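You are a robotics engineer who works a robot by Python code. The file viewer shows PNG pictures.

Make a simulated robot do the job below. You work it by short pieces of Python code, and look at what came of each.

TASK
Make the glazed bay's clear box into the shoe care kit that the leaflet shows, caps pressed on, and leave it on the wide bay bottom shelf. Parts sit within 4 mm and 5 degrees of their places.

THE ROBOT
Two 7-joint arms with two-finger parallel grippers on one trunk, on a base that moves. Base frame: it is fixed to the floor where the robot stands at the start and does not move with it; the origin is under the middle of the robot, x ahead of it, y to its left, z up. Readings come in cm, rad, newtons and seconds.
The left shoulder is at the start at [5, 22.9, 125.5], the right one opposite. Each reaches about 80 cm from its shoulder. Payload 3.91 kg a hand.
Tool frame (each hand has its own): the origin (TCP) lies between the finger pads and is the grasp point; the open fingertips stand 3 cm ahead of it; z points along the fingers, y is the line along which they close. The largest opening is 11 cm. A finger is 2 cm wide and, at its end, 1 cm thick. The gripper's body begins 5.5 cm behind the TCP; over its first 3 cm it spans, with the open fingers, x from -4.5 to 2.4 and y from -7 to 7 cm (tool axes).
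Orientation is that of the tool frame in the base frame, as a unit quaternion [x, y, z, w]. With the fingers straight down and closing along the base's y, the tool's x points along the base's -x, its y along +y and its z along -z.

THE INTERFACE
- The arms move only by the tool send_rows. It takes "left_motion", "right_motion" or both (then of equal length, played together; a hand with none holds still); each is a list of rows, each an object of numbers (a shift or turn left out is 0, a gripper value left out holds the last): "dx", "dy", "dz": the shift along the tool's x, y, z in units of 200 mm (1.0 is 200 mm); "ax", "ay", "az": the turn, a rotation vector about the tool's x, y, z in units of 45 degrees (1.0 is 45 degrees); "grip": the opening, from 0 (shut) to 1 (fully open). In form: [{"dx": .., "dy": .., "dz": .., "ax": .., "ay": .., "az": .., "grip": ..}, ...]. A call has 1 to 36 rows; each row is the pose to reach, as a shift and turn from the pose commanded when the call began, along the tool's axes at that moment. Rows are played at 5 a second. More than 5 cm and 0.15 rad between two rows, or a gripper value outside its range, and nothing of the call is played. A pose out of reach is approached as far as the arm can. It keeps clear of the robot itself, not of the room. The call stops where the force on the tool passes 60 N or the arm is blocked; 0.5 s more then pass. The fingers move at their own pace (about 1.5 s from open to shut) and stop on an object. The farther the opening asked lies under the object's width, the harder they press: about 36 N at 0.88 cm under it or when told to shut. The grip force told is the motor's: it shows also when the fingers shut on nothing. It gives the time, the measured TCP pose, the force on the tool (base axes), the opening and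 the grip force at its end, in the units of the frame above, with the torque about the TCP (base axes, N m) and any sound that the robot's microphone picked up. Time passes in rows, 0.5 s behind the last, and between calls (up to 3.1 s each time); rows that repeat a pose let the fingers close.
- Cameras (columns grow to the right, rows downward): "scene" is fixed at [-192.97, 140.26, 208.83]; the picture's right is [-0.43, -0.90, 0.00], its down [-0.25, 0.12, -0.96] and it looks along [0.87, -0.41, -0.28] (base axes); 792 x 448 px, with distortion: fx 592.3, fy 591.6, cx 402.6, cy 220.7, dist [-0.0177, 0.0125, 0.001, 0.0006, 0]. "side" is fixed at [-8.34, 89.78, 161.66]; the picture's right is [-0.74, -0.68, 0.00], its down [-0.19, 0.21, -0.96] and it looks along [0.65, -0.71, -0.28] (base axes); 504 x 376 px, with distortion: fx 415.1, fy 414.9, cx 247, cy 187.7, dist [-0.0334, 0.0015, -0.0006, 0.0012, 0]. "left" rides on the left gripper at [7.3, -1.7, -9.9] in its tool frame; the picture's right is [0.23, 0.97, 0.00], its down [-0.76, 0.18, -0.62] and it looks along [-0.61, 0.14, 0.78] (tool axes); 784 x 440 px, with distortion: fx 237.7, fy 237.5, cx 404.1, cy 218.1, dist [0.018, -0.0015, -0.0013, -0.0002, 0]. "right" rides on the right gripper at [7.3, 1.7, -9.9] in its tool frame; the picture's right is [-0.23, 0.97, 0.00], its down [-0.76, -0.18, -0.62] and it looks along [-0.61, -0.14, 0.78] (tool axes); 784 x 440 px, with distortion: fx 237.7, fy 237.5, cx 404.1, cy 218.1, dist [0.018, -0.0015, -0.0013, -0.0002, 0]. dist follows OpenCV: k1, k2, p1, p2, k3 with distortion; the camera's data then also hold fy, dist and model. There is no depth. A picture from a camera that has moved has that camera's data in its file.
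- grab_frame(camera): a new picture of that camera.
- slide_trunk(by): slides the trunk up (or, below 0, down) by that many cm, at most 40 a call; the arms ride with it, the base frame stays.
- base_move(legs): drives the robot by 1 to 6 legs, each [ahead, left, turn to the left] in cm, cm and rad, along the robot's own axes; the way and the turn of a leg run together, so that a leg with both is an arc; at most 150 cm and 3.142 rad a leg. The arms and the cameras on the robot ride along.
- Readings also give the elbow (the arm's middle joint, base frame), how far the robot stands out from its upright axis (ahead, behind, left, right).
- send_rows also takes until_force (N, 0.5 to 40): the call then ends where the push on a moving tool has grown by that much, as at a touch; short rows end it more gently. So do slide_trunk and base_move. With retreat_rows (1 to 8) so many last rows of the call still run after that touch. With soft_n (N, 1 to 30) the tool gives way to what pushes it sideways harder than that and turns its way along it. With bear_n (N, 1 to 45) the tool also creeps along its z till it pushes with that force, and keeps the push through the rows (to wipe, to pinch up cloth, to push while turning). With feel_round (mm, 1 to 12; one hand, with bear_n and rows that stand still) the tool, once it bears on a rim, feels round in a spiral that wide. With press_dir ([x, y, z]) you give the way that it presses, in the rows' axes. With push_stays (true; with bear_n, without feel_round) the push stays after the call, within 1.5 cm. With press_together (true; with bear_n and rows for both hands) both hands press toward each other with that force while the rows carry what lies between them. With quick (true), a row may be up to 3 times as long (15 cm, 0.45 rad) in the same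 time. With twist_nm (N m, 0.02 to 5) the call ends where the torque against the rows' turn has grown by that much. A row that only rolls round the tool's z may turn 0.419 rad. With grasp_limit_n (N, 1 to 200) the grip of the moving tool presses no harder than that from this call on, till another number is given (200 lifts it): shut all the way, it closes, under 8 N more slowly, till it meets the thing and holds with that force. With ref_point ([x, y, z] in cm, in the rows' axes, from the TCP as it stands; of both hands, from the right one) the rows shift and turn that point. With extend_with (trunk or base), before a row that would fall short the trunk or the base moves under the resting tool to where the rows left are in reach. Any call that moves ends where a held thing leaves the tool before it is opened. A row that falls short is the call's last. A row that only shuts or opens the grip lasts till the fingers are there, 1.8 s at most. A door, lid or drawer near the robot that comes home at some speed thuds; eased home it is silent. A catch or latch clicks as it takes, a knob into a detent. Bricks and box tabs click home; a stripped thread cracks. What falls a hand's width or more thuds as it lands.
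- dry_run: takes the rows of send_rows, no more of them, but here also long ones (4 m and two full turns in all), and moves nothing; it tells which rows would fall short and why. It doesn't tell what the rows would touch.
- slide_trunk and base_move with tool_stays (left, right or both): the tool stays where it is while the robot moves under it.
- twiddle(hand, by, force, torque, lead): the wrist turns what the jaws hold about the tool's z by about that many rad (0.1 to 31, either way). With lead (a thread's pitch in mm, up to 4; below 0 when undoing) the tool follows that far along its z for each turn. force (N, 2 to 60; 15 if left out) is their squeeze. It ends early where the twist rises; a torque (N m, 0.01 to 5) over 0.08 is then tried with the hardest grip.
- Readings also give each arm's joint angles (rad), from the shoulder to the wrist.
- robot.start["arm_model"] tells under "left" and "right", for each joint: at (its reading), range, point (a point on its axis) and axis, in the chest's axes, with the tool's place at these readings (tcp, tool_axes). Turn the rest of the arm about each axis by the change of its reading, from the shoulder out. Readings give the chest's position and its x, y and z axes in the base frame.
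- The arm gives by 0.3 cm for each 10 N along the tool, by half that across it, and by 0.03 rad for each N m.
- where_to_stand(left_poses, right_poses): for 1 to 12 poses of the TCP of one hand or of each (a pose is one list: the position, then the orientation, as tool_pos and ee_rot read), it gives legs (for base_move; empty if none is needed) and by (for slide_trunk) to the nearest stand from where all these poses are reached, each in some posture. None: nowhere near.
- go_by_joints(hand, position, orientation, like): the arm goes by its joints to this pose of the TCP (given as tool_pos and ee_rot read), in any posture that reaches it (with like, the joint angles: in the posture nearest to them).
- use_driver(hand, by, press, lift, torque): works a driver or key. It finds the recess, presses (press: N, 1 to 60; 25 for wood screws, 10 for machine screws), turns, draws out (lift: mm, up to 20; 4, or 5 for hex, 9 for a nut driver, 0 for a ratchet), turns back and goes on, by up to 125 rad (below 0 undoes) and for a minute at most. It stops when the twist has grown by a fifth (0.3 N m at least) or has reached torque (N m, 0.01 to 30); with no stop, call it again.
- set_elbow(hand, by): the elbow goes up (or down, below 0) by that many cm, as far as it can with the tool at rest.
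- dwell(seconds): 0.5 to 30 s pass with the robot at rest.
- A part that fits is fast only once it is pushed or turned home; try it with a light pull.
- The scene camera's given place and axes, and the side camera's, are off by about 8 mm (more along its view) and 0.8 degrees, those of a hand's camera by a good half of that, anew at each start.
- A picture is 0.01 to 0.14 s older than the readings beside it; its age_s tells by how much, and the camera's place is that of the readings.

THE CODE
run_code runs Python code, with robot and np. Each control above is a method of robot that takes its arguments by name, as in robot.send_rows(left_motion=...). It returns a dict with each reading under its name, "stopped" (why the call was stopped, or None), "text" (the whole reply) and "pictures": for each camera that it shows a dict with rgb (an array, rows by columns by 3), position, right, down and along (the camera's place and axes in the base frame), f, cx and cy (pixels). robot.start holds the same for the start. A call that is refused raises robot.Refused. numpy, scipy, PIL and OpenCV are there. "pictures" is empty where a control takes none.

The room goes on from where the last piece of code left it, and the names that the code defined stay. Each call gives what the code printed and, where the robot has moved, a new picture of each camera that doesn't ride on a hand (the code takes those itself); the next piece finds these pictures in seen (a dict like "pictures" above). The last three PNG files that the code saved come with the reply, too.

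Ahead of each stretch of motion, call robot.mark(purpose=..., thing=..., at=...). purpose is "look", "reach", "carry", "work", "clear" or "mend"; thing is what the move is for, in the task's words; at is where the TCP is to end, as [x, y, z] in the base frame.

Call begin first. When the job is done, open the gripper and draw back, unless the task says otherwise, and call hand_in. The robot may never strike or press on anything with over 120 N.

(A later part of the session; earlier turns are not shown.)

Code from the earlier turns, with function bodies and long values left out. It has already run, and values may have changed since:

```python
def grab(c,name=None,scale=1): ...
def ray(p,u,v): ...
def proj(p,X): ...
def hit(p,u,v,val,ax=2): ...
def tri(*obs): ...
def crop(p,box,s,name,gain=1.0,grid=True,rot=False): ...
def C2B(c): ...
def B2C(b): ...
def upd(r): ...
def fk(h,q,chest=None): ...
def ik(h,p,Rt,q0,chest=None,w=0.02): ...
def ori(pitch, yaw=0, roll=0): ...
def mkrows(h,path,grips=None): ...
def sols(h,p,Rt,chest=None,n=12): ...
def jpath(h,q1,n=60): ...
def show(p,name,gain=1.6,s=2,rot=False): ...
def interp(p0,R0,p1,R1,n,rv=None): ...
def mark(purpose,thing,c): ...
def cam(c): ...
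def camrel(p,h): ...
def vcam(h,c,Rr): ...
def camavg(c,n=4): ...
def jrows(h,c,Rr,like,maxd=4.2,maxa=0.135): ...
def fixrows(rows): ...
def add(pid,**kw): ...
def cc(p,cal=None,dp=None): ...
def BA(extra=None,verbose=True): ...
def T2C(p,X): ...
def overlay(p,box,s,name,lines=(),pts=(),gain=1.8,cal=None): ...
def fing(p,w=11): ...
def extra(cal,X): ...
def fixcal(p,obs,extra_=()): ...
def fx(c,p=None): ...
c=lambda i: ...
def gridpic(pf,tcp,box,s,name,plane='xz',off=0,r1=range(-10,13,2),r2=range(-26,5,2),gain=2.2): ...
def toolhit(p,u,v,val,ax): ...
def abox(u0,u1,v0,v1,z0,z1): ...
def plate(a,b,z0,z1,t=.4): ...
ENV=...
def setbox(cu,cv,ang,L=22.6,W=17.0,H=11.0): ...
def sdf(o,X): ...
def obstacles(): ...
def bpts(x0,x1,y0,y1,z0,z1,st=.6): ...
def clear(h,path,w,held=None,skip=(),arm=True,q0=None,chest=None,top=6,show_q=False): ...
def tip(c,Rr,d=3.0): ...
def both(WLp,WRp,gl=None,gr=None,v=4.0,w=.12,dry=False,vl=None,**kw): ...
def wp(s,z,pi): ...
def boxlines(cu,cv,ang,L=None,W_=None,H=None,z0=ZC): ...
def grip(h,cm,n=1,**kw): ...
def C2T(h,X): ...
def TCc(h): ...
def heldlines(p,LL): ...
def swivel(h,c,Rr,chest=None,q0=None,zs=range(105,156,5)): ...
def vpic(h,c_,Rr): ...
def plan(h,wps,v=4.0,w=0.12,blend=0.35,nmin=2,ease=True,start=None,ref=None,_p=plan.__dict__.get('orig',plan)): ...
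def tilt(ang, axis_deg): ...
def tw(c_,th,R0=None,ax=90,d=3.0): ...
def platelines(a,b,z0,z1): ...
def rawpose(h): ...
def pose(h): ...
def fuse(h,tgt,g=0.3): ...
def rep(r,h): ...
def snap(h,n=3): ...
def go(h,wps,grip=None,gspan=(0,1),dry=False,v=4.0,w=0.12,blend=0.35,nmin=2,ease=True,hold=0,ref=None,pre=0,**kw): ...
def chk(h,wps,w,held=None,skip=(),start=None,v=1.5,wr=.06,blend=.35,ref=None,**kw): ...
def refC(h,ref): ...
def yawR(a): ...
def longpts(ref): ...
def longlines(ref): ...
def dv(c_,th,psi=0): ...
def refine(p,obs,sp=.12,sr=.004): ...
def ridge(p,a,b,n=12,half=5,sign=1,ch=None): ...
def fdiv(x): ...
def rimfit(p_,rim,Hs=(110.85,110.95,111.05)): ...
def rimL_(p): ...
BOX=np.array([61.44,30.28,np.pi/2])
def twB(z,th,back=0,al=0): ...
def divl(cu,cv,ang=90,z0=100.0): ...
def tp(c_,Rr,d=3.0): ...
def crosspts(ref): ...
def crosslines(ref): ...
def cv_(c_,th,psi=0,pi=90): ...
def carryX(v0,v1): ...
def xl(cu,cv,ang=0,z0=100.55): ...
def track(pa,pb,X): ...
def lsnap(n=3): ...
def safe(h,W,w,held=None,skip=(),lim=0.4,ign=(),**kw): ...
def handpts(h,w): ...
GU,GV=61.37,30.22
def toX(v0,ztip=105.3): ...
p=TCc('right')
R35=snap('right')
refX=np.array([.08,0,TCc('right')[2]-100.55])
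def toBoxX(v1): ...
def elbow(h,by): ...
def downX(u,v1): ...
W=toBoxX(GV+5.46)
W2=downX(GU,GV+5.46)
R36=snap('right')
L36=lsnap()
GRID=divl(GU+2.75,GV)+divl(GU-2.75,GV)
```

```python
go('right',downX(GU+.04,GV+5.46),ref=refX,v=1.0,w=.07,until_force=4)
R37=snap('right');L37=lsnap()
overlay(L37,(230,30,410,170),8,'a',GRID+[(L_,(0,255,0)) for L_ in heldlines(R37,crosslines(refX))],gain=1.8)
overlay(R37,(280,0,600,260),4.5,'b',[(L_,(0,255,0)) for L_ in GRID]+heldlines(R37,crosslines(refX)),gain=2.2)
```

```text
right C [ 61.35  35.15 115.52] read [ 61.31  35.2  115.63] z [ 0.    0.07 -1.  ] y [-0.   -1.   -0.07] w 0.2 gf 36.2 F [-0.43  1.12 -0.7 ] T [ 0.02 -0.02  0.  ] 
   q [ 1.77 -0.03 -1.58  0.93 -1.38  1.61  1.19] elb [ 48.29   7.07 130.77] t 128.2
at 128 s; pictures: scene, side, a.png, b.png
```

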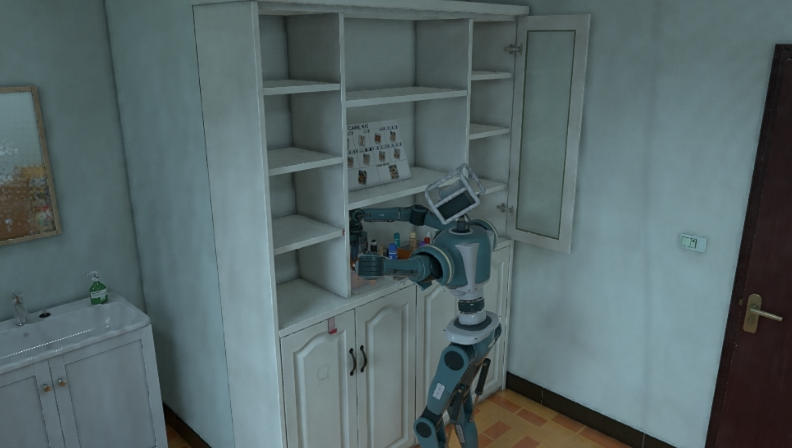

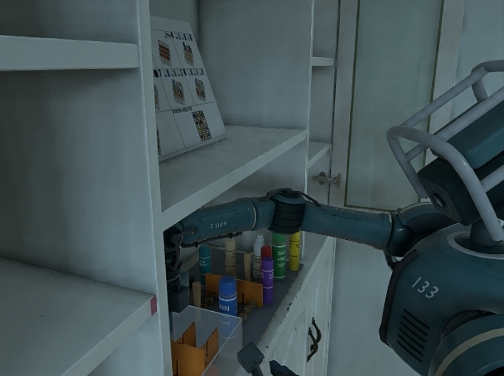

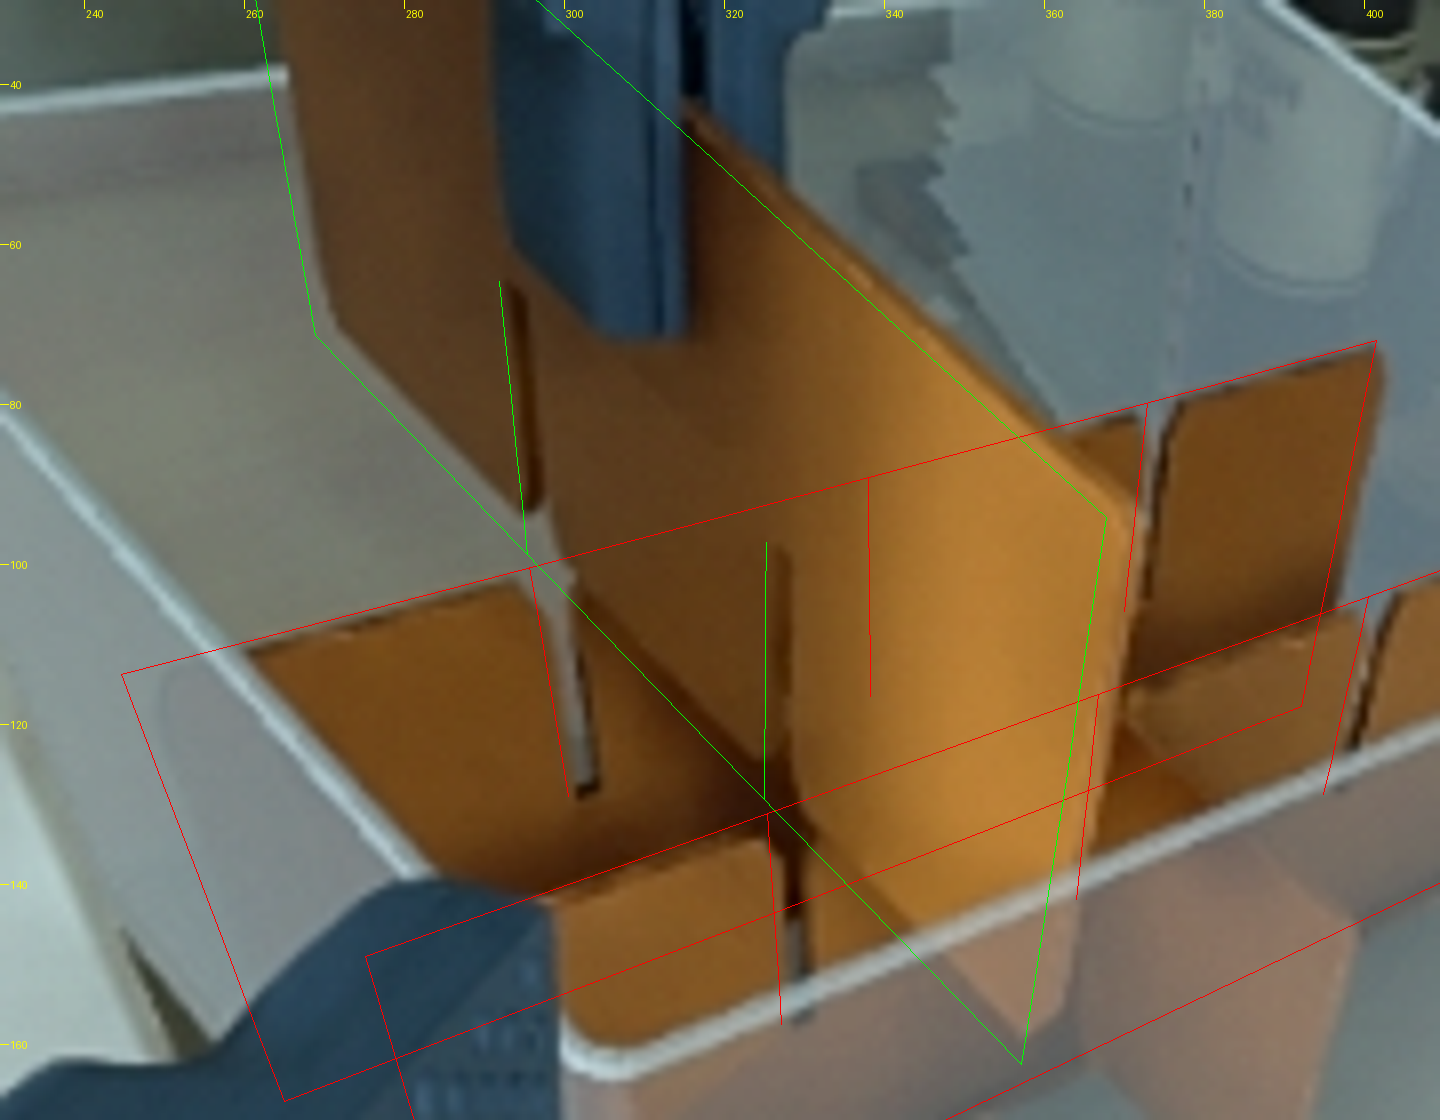

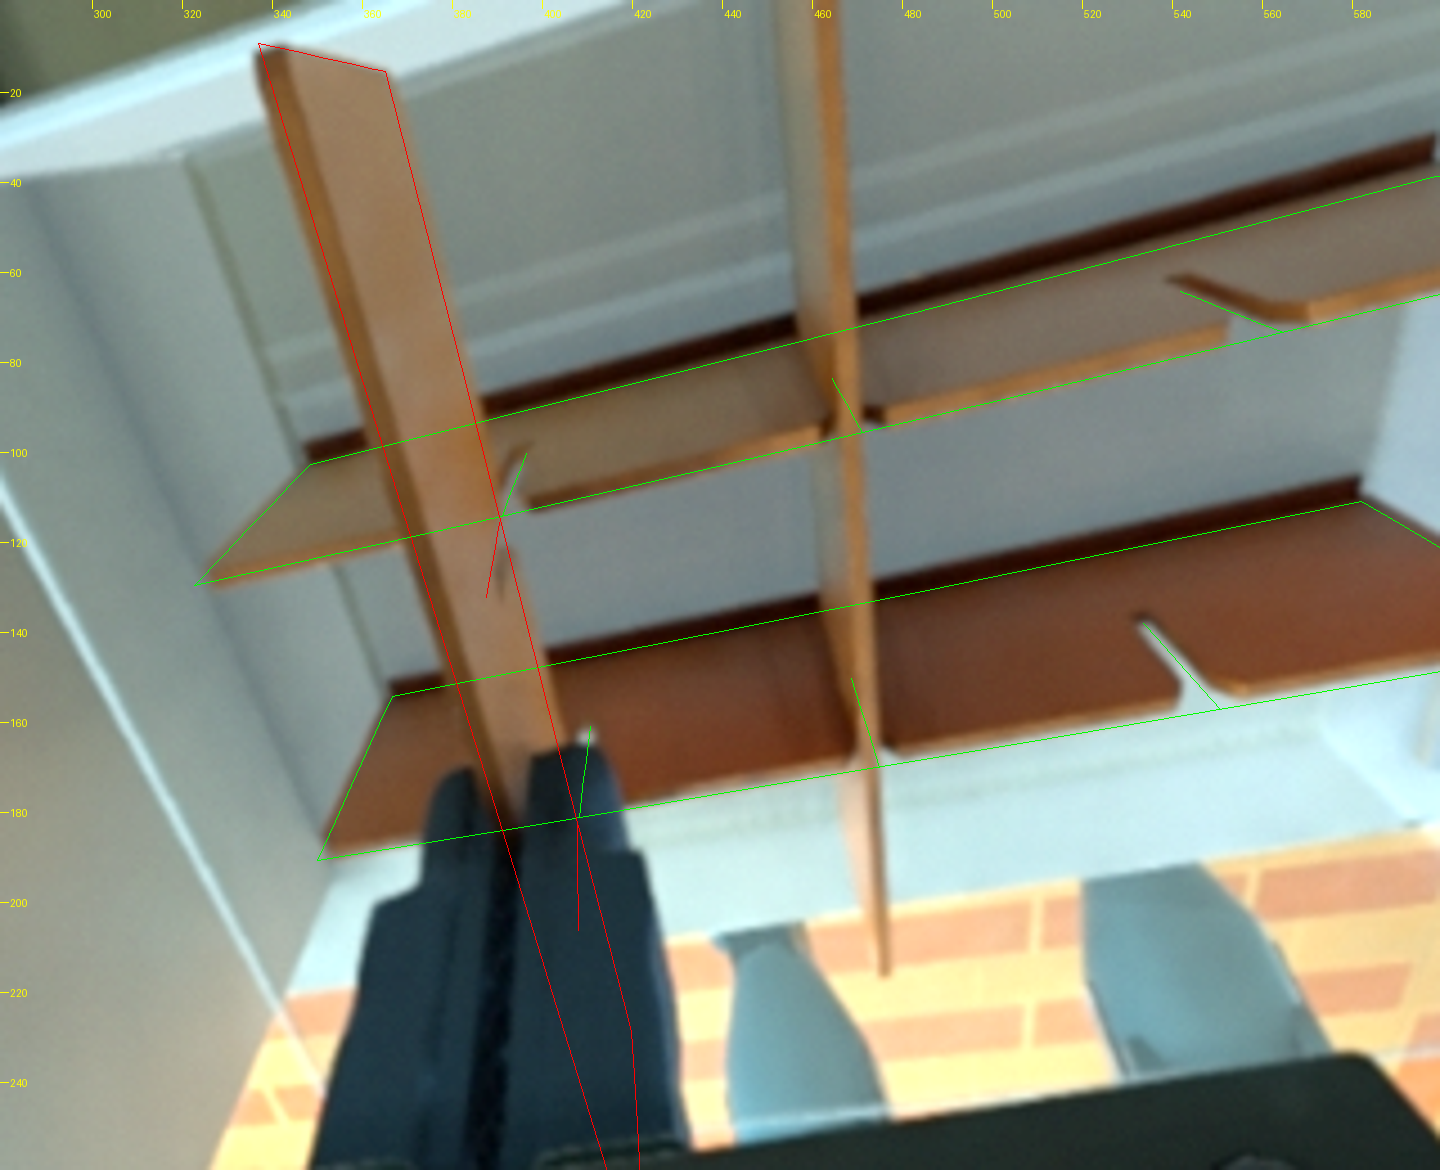

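```python
p=refC('right',refX);u_,v_=p[0]+.07,p[1]+.02
r=go('right',[cv_([u_,v_,107.3],2),cv_([u_,v_,106.2],0),cv_([u_,v_,100.9],0)],ref=refX,v=.45,w=.05,until_force=4,blend=.2)
if not r['stopped']: go('right',[cv_([u_,v_,99.7],0)],ref=refX,v=.2,ease=False,until_force=5)
print(refC('right',refX))
R38=snap('right');L38=lsnap()
overlay(L38,(200,10,480,240),5,'a',gain=1.8)
```

```text
right C [ 61.43  35.72 108.7 ] read [ 61.45  35.72 108.7 ] z [-0.  0. -1.] y [ 0. -1. -0.] w 0.2 gf 36.5 F [-0.06  0.13 -0.7 ] T [ 0.04 -0.01  0.02] 
   q [ 1.67 -0.08 -1.66  0.89 -1.44  1.55  1.18] elb [ 48.23   8.54 127.77] t 132.0
right C [ 61.42  35.73 108.35] read [ 61.4   35.75 108.35] z [-0.  0. -1.] y [ 0. -1. -0.] w 0.2 gf 36.3 F [-0.96 -0.28  1.2 ] T [-0.01  0.03  0.03] 
   q [ 1.66 -0.08 -1.66  0.89 -1.44  1.55  1.18] elb [ 48.15   8.71 127.32] t 133.6
  >> stopped in row 5 (right hand): the force on the tool changed by as much as was asked; the commanded pose now lies on the row's line, as far along as the tool got
[ 61.46  35.75 100.56]
at 134 s; pictures: scene, side, a.png
```

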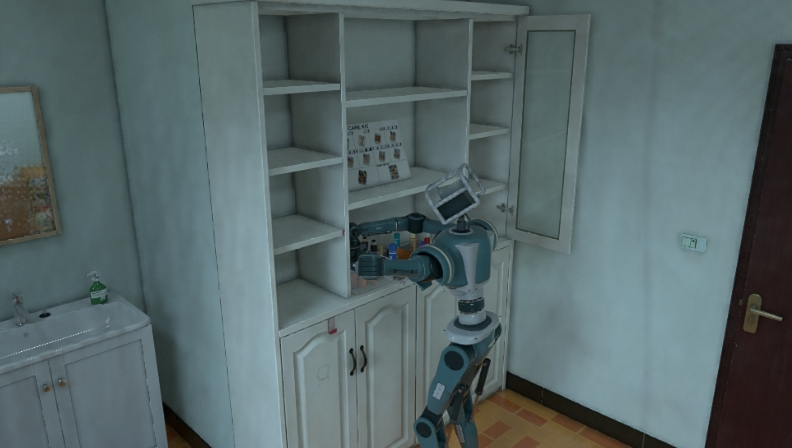

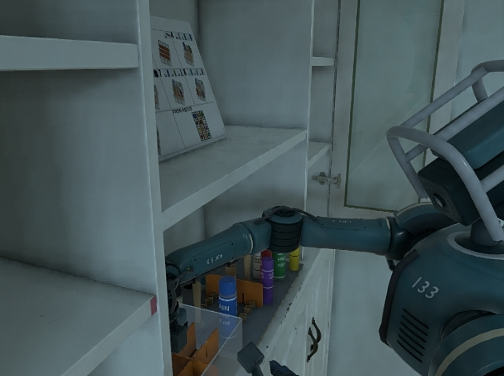

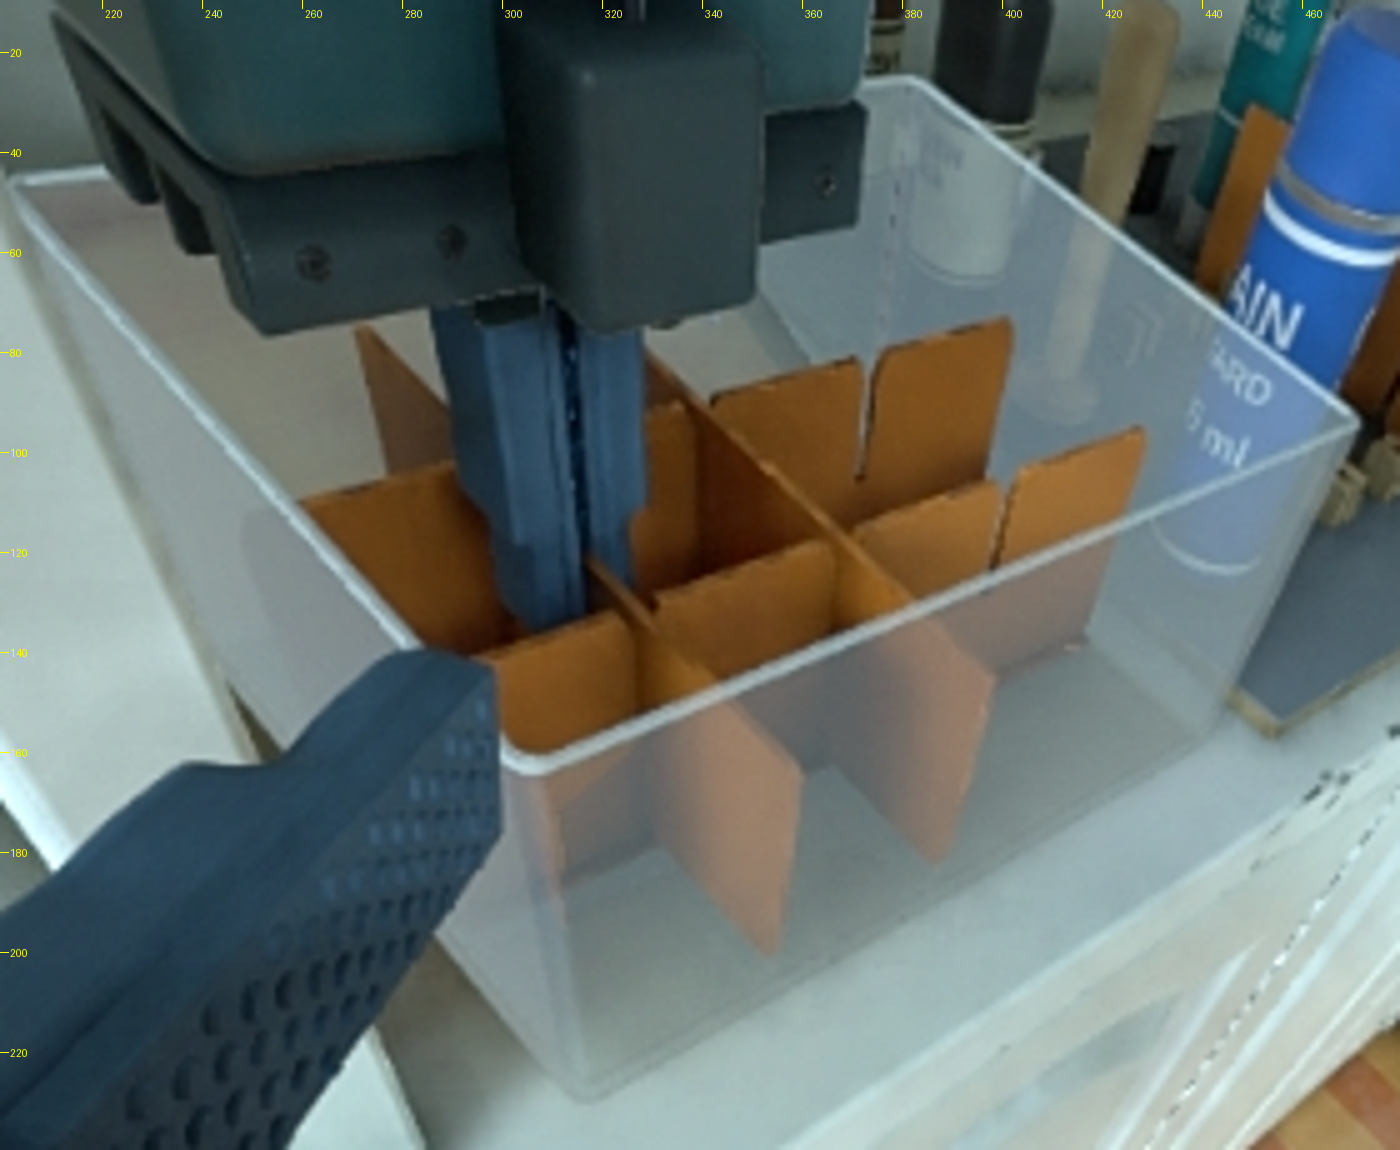

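```python
GU,GV=61.42,30.25
ENV['X1']=plate([GU-8.05,GV+5.46],[GU+8.05,GV+5.46],100,107.4,.3)
p=TCc('right')
W=[tp([p[0],p[1],109.2],ori(90)),tp([p[0],p[1]-1.5,112.8],tilt(10,0)*ori(66)),tp([61.8,26,118.3],tilt(5,0)*ori(42)),tp([63.5,3.5,117.8],ori(44)),tp([64.4,1,112.6],ori(66)),tp([64.4,-1.08,108.9],ori(90)),tp([64.4,-1.08,105.65],ori(90))]
safe('right',W,1.7,lim=.3)
mark('clear','second cross divider',W[0][0]);grip('right',1.7)
R39=snap('right')
mark('reach','third cross divider',W[-1][0])
go('right',W,v=3.0,w=.12)
R40=snap('right');L40=lsnap()
overlay(R40,(250,0,600,280),4,'b',xl(63.88,-1.08),gain=2.6)
overlay(L40,(200,10,480,240),5,'a',gain=1.8)
```

```text
clear: forearm-shelf 0.5@15, finger-c3 0.6@47, finger-X1 0.7@0, rail-brush2 0.7@49, finger-brush2 1.0@48, ctrl-brush2 1.1@49, finger-LA 1.4@0, finger-LB 1.7@0, finger-brush2_h 1.9@49, finger-blue 2.0@24, wrist-shelf 2.3@37, finger-box3 3.1@0 | ik 0.00 [ 1.89  0.95 -1.94  1.61 -1.39  1.46  0.83]
 | ik 0.00 [ 1.89  0.95 -1.94  1.61 -1.39  1.46  0.83]
right C [ 61.42  35.73 108.35] read [ 61.4   35.74 108.34] z [-0.  0. -1.] y [ 0. -1. -0.] w 1.69 gf 0.0 F [-1.31  0.49 -0.1 ] T [0.05 0.03 0.  ] 
   q [ 1.66 -0.08 -1.66  0.89 -1.44  1.55  1.18] elb [ 48.15   8.71 127.32] t 134.1
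right C [ 64.43  -1.11 108.67] read [ 64.49  -1.19 108.73] z [ 0. -0. -1.] y [ 0. -1.  0.] w 1.69 gf 0.1 F [0.3  0.53 0.4 ] T [ 0.02 -0.02 -0.01] 
   q [ 1.92  0.94 -1.97  1.6  -1.37  1.46  0.82] elb [ 42.42 -21.61 130.82] t 139.7
at 140 s; pictures: scene, side, b.png, a.png
```

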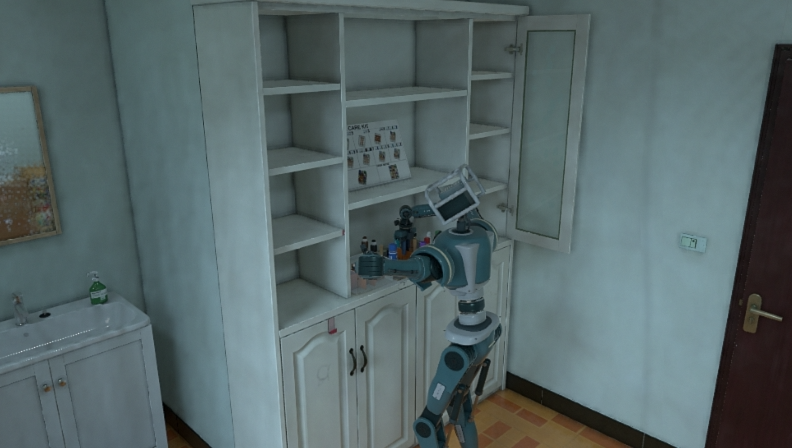

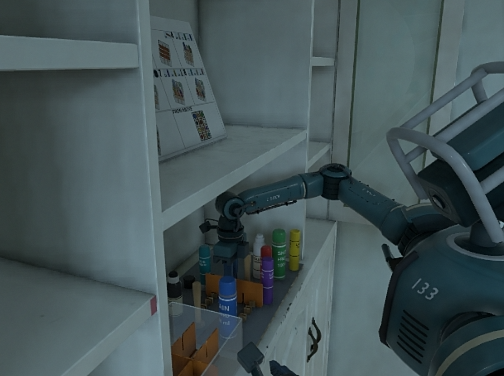

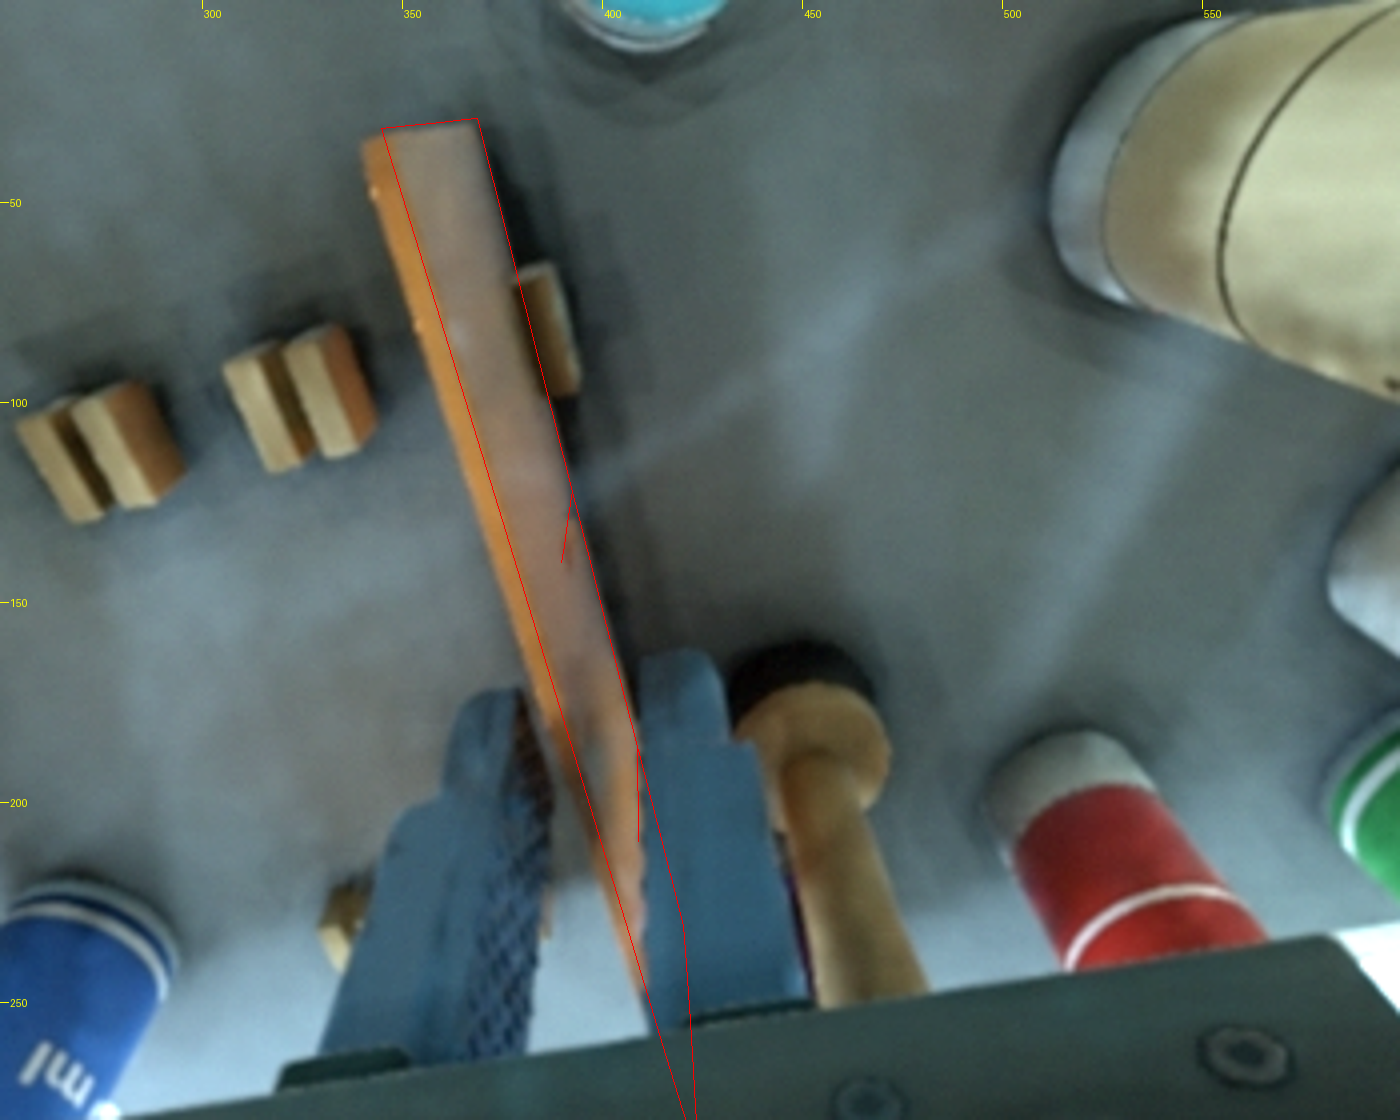

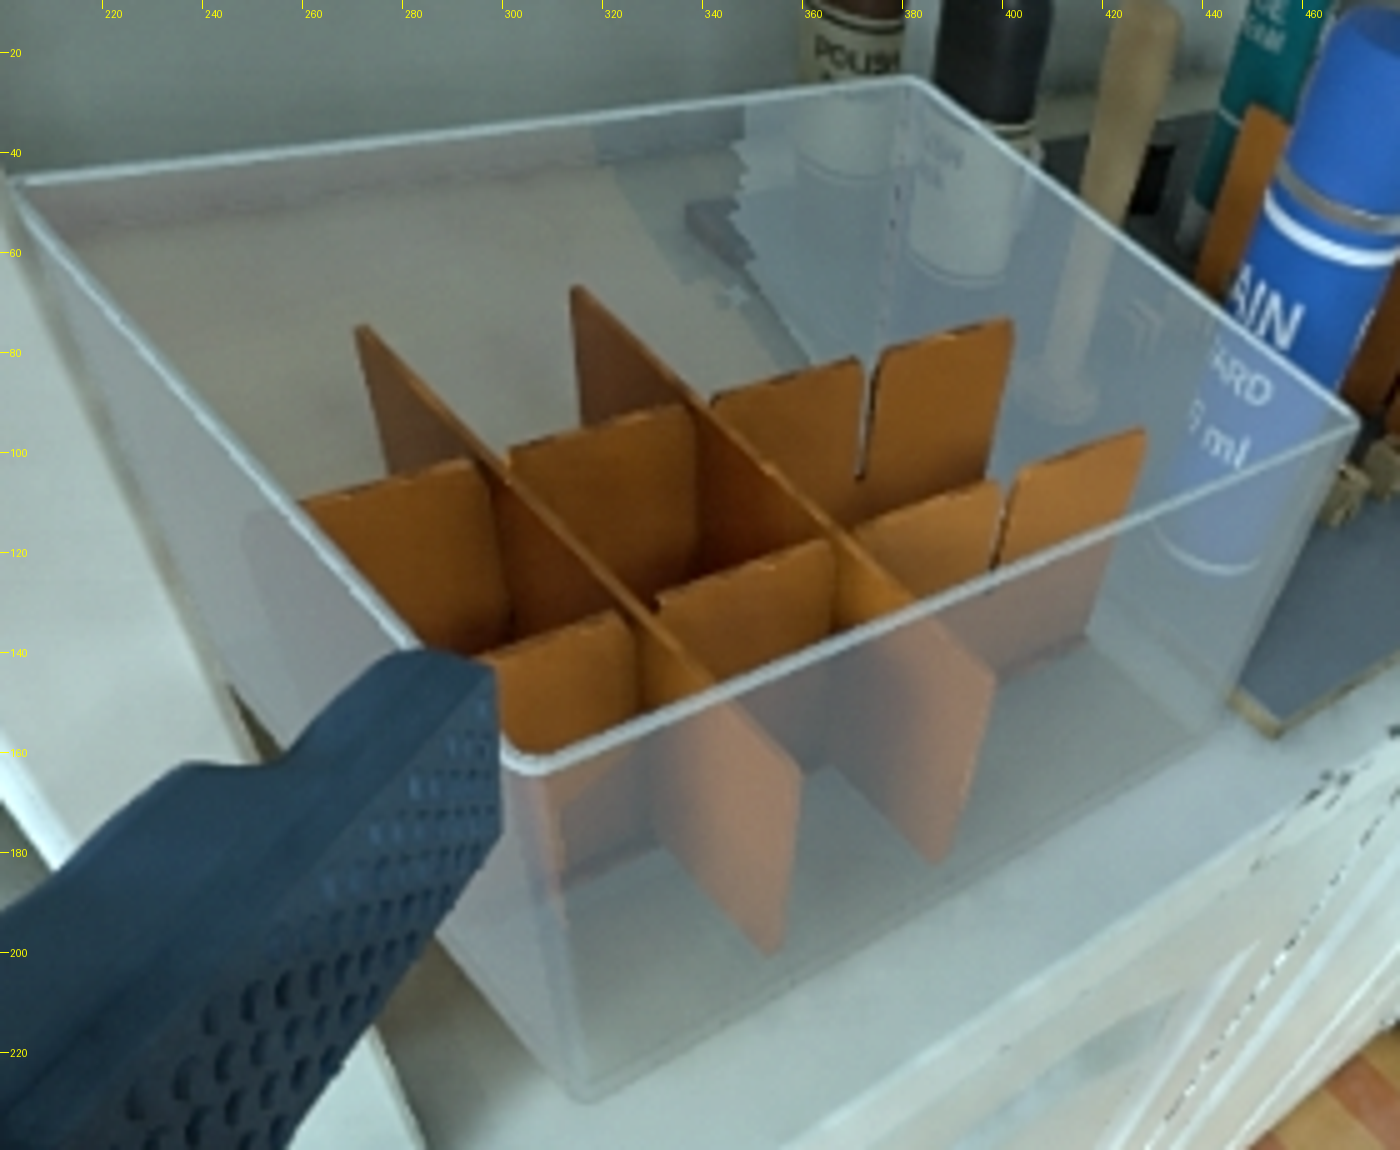

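```python
p=TCc('right')
go('right',[(p+[0,.06,0],ori(90))],grip=0,nmin=2,hold=2)
R41=snap('right')
refX=np.array([-.58,0,TCc('right')[2]-100.55])
overlay(R41,(300,0,450,150),5,'c',heldlines(R41,crosslines(refX)),gain=2.6)
p=refC('right',refX);v1=GV-5.46
W=[cv_([p[0],p[1],103],0),cv_([p[0],p[1]+1.5,105],2),cv_([p[0]-.2,p[1]+3.5,108.5],21),cv_([63.4,p[1]+5,112.5],40),cv_([63,p[1]+8,117.6],54),cv_([61.8,v1-3,117.5],53,-6),cv_([GU,v1,111.8],38,-16)]
q=chk('right',W+downX(GU,v1),.2,crosspts(refX-[0,0,.3]),['c3','box'],ref=refX,top=8)
```

```text
right C [ 64.44  -1.05 108.69] read [ 64.48  -1.06 108.73] z [ 0. -0. -1.] y [ 0. -1.  0.] w 0.18 gf 35.6 F [-0.8  -0.13 -0.7 ] T [-0.02 -0.    0.01] 
   q [ 1.92  0.94 -1.97  1.6  -1.37  1.46  0.83] elb [ 42.7  -21.8  130.86] t 140.9
  clear: forearm-shelf -2.2@46, held-LA 0.4@46, held-LB 0.4@46, wrist-shelf 0.5@44, held-mat 1.1@0, finger-brush2 1.5@0, rail-brush2 1.5@0, held-brush2_h 1.5@0 | ik 0.00 [ 2.03  0.29 -1.98  1.32 -1.04  1.38  1.12]
at 141 s; pictures: scene, side, c.png
```

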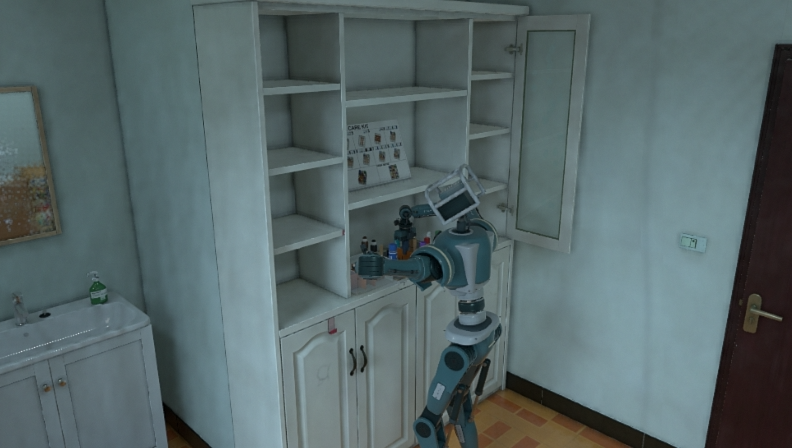

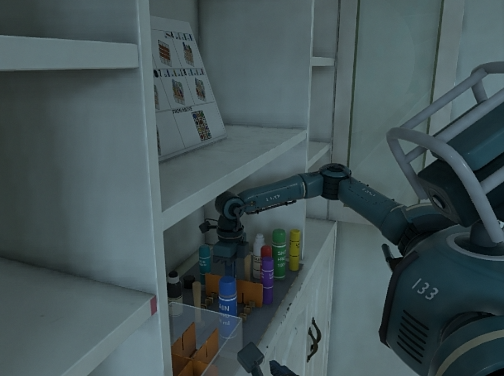

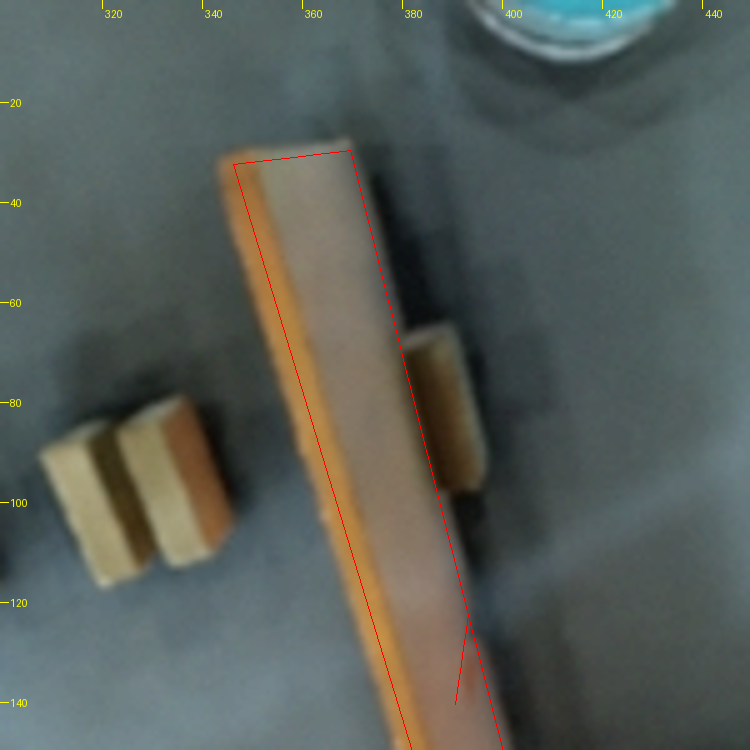

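```python
refX[0]=-.46
mark('carry','third cross divider',[GU+.46,v1,108.4])
elbow('right',-9)
W[0]=cv_([*refC('right',refX)[:2],103],0)
W2=[cv_([GU,v1,109.6],28,-15),cv_([GU,v1,108.2],16,-2),cv_([GU,v1,107.7],8,0)]
safe('right',W+W2,.2,crosspts(refX-[0,0,.3]),['c3','box'],ref=refX,lim=.2)
go('right',W,ref=refX,v=2.6,w=.1)
del ENV['c3']
R42=snap('right')
GRID=divl(GU+2.75,GV)+divl(GU-2.75,GV)
overlay(R42,(200,0,700,280),3,'b',[(L_,(0,255,0)) for L_ in GRID]+boxlines(*BOX,22.1,16.57)[1:2],gain=1.8)
```

```text
right C [ 64.45  -1.06 108.7 ] read [ 64.47  -1.07 108.72] z [ 0. -0. -1.] y [ 0. -1.  0.] w 0.18 gf 36.4 F [ 0.22 -0.83  0.8 ] T [ 0.05 -0.03 -0.01] 
   q [ 1.43  0.95 -1.28  1.6  -1.65  1.75  0.84] elb [ 43.16 -21.72 122.59] t 142.5
  clear: held-LA 0.4@45, held-LB 0.4@45, wrist-shelf 0.7@45, held-mat 1.1@0, forearm-shelf 1.3@45, finger-brush2 1.5@0, rail-brush2 1.5@0, held-brush2_h 1.5@0, held-purple 1.6@0, held-counter 1.6@0, ctrl-brush2 1.8@0, held-teal 1.8@0 | ik 0.00 [ 1.66  0.39 -1.39  1.38 -1.48  1.66  1.23]
 | ik 0.00 [ 1.66  0.39 -1.39  1.38 -1.48  1.66  1.23]
right C [ 60.48  19.85 118.19] read [ 60.49  19.86 118.14] z [ 0.17  0.59 -0.79] y [-0.22 -0.76 -0.62] w 0.18 gf 35.9 F [-0.47  0.18  0.4 ] T [-0.   -0.01  0.01] 
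   q [ 1.48  0.79 -1.18  1.83 -1.52  1.24  1.52] elb [ 46.45 -17.46 123.48] t 147.3
at 147 s; pictures: scene, side, b.png
```

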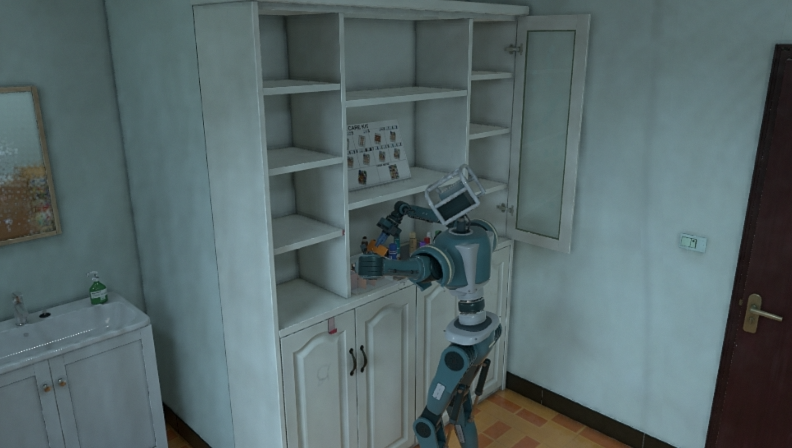

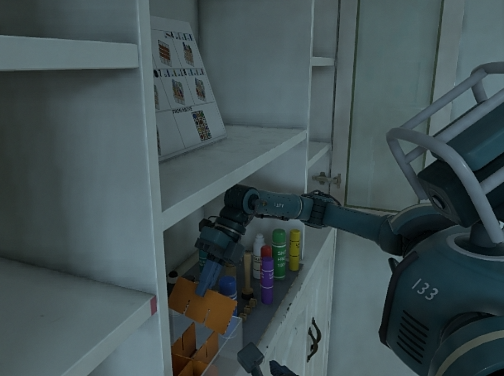

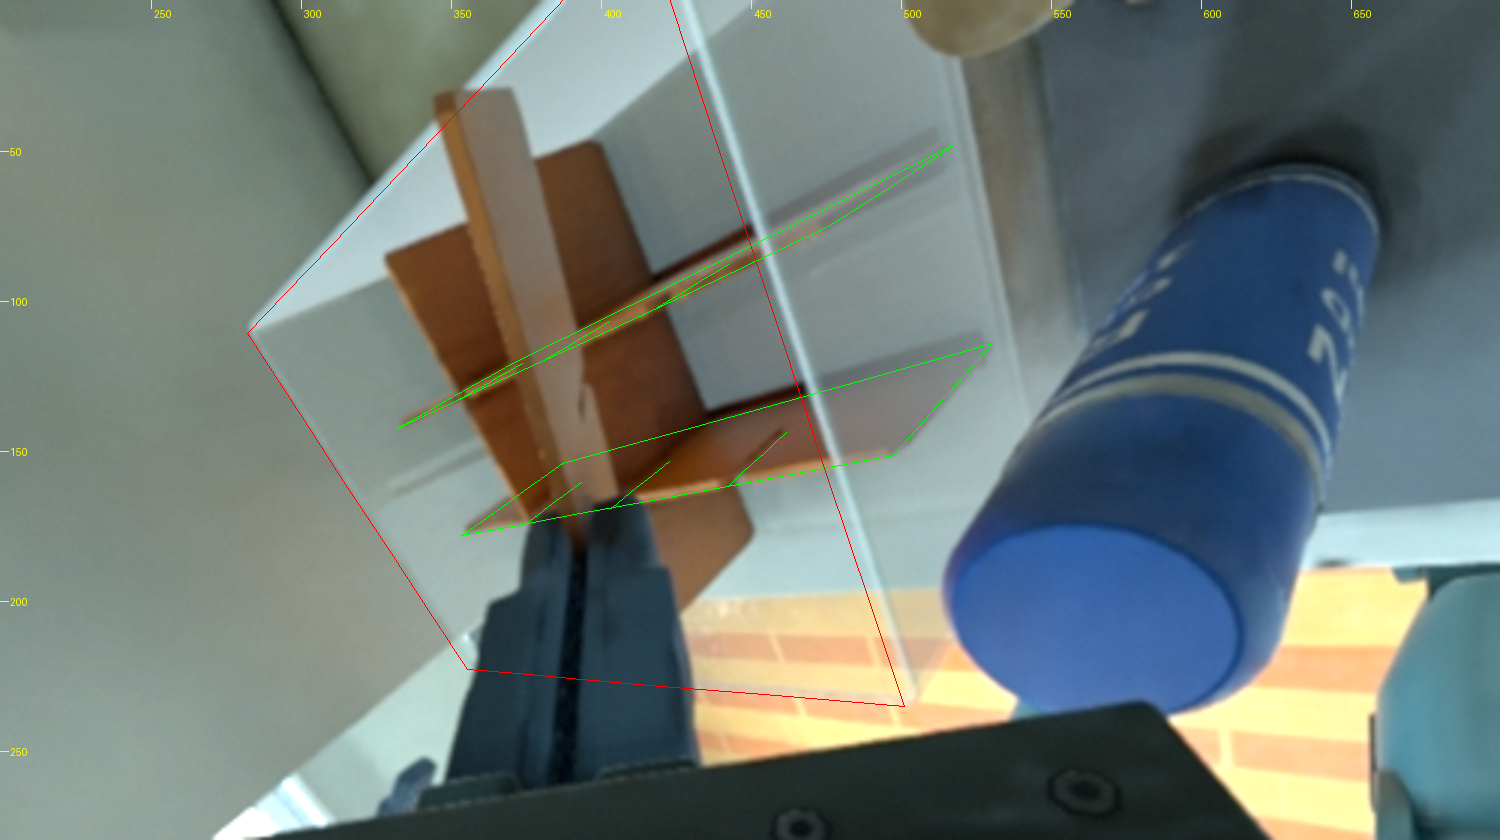

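```python
W2=[cv_([GU+.05,v1,109.6],28,-15),cv_([GU+.05,v1,108.2],16,-2),cv_([GU+.05,v1,107.7],8,0)]
go('right',W2,ref=refX,v=1.0,w=.07,until_force=4)
R43=snap('right');L43=lsnap()
overlay(L43,(290,20,470,160),8,'a',GRID+[(L_,(0,255,0)) for L_ in heldlines(R43,crosslines(refX))],gain=1.8)
overlay(R43,(220,0,540,260),4.5,'b',[(L_,(0,255,0)) for L_ in GRID]+heldlines(R43,crosslines(refX)),gain=2.2)
```

```text
right C [ 61.93  23.68 115.76] read [ 61.95  23.74 115.74] z [-0.    0.14 -0.99] y [-0.   -0.99 -0.14] w 0.18 gf 36.4 F [ 1.42 -0.21 -0.1 ] T [-0.01  0.03 -0.02] 
   q [ 1.65  0.38 -1.37  1.38 -1.49  1.68  1.23] elb [ 49.93  -6.12 127.28] t 150.1
at 150 s; pictures: scene, side, a.png, b.png
```

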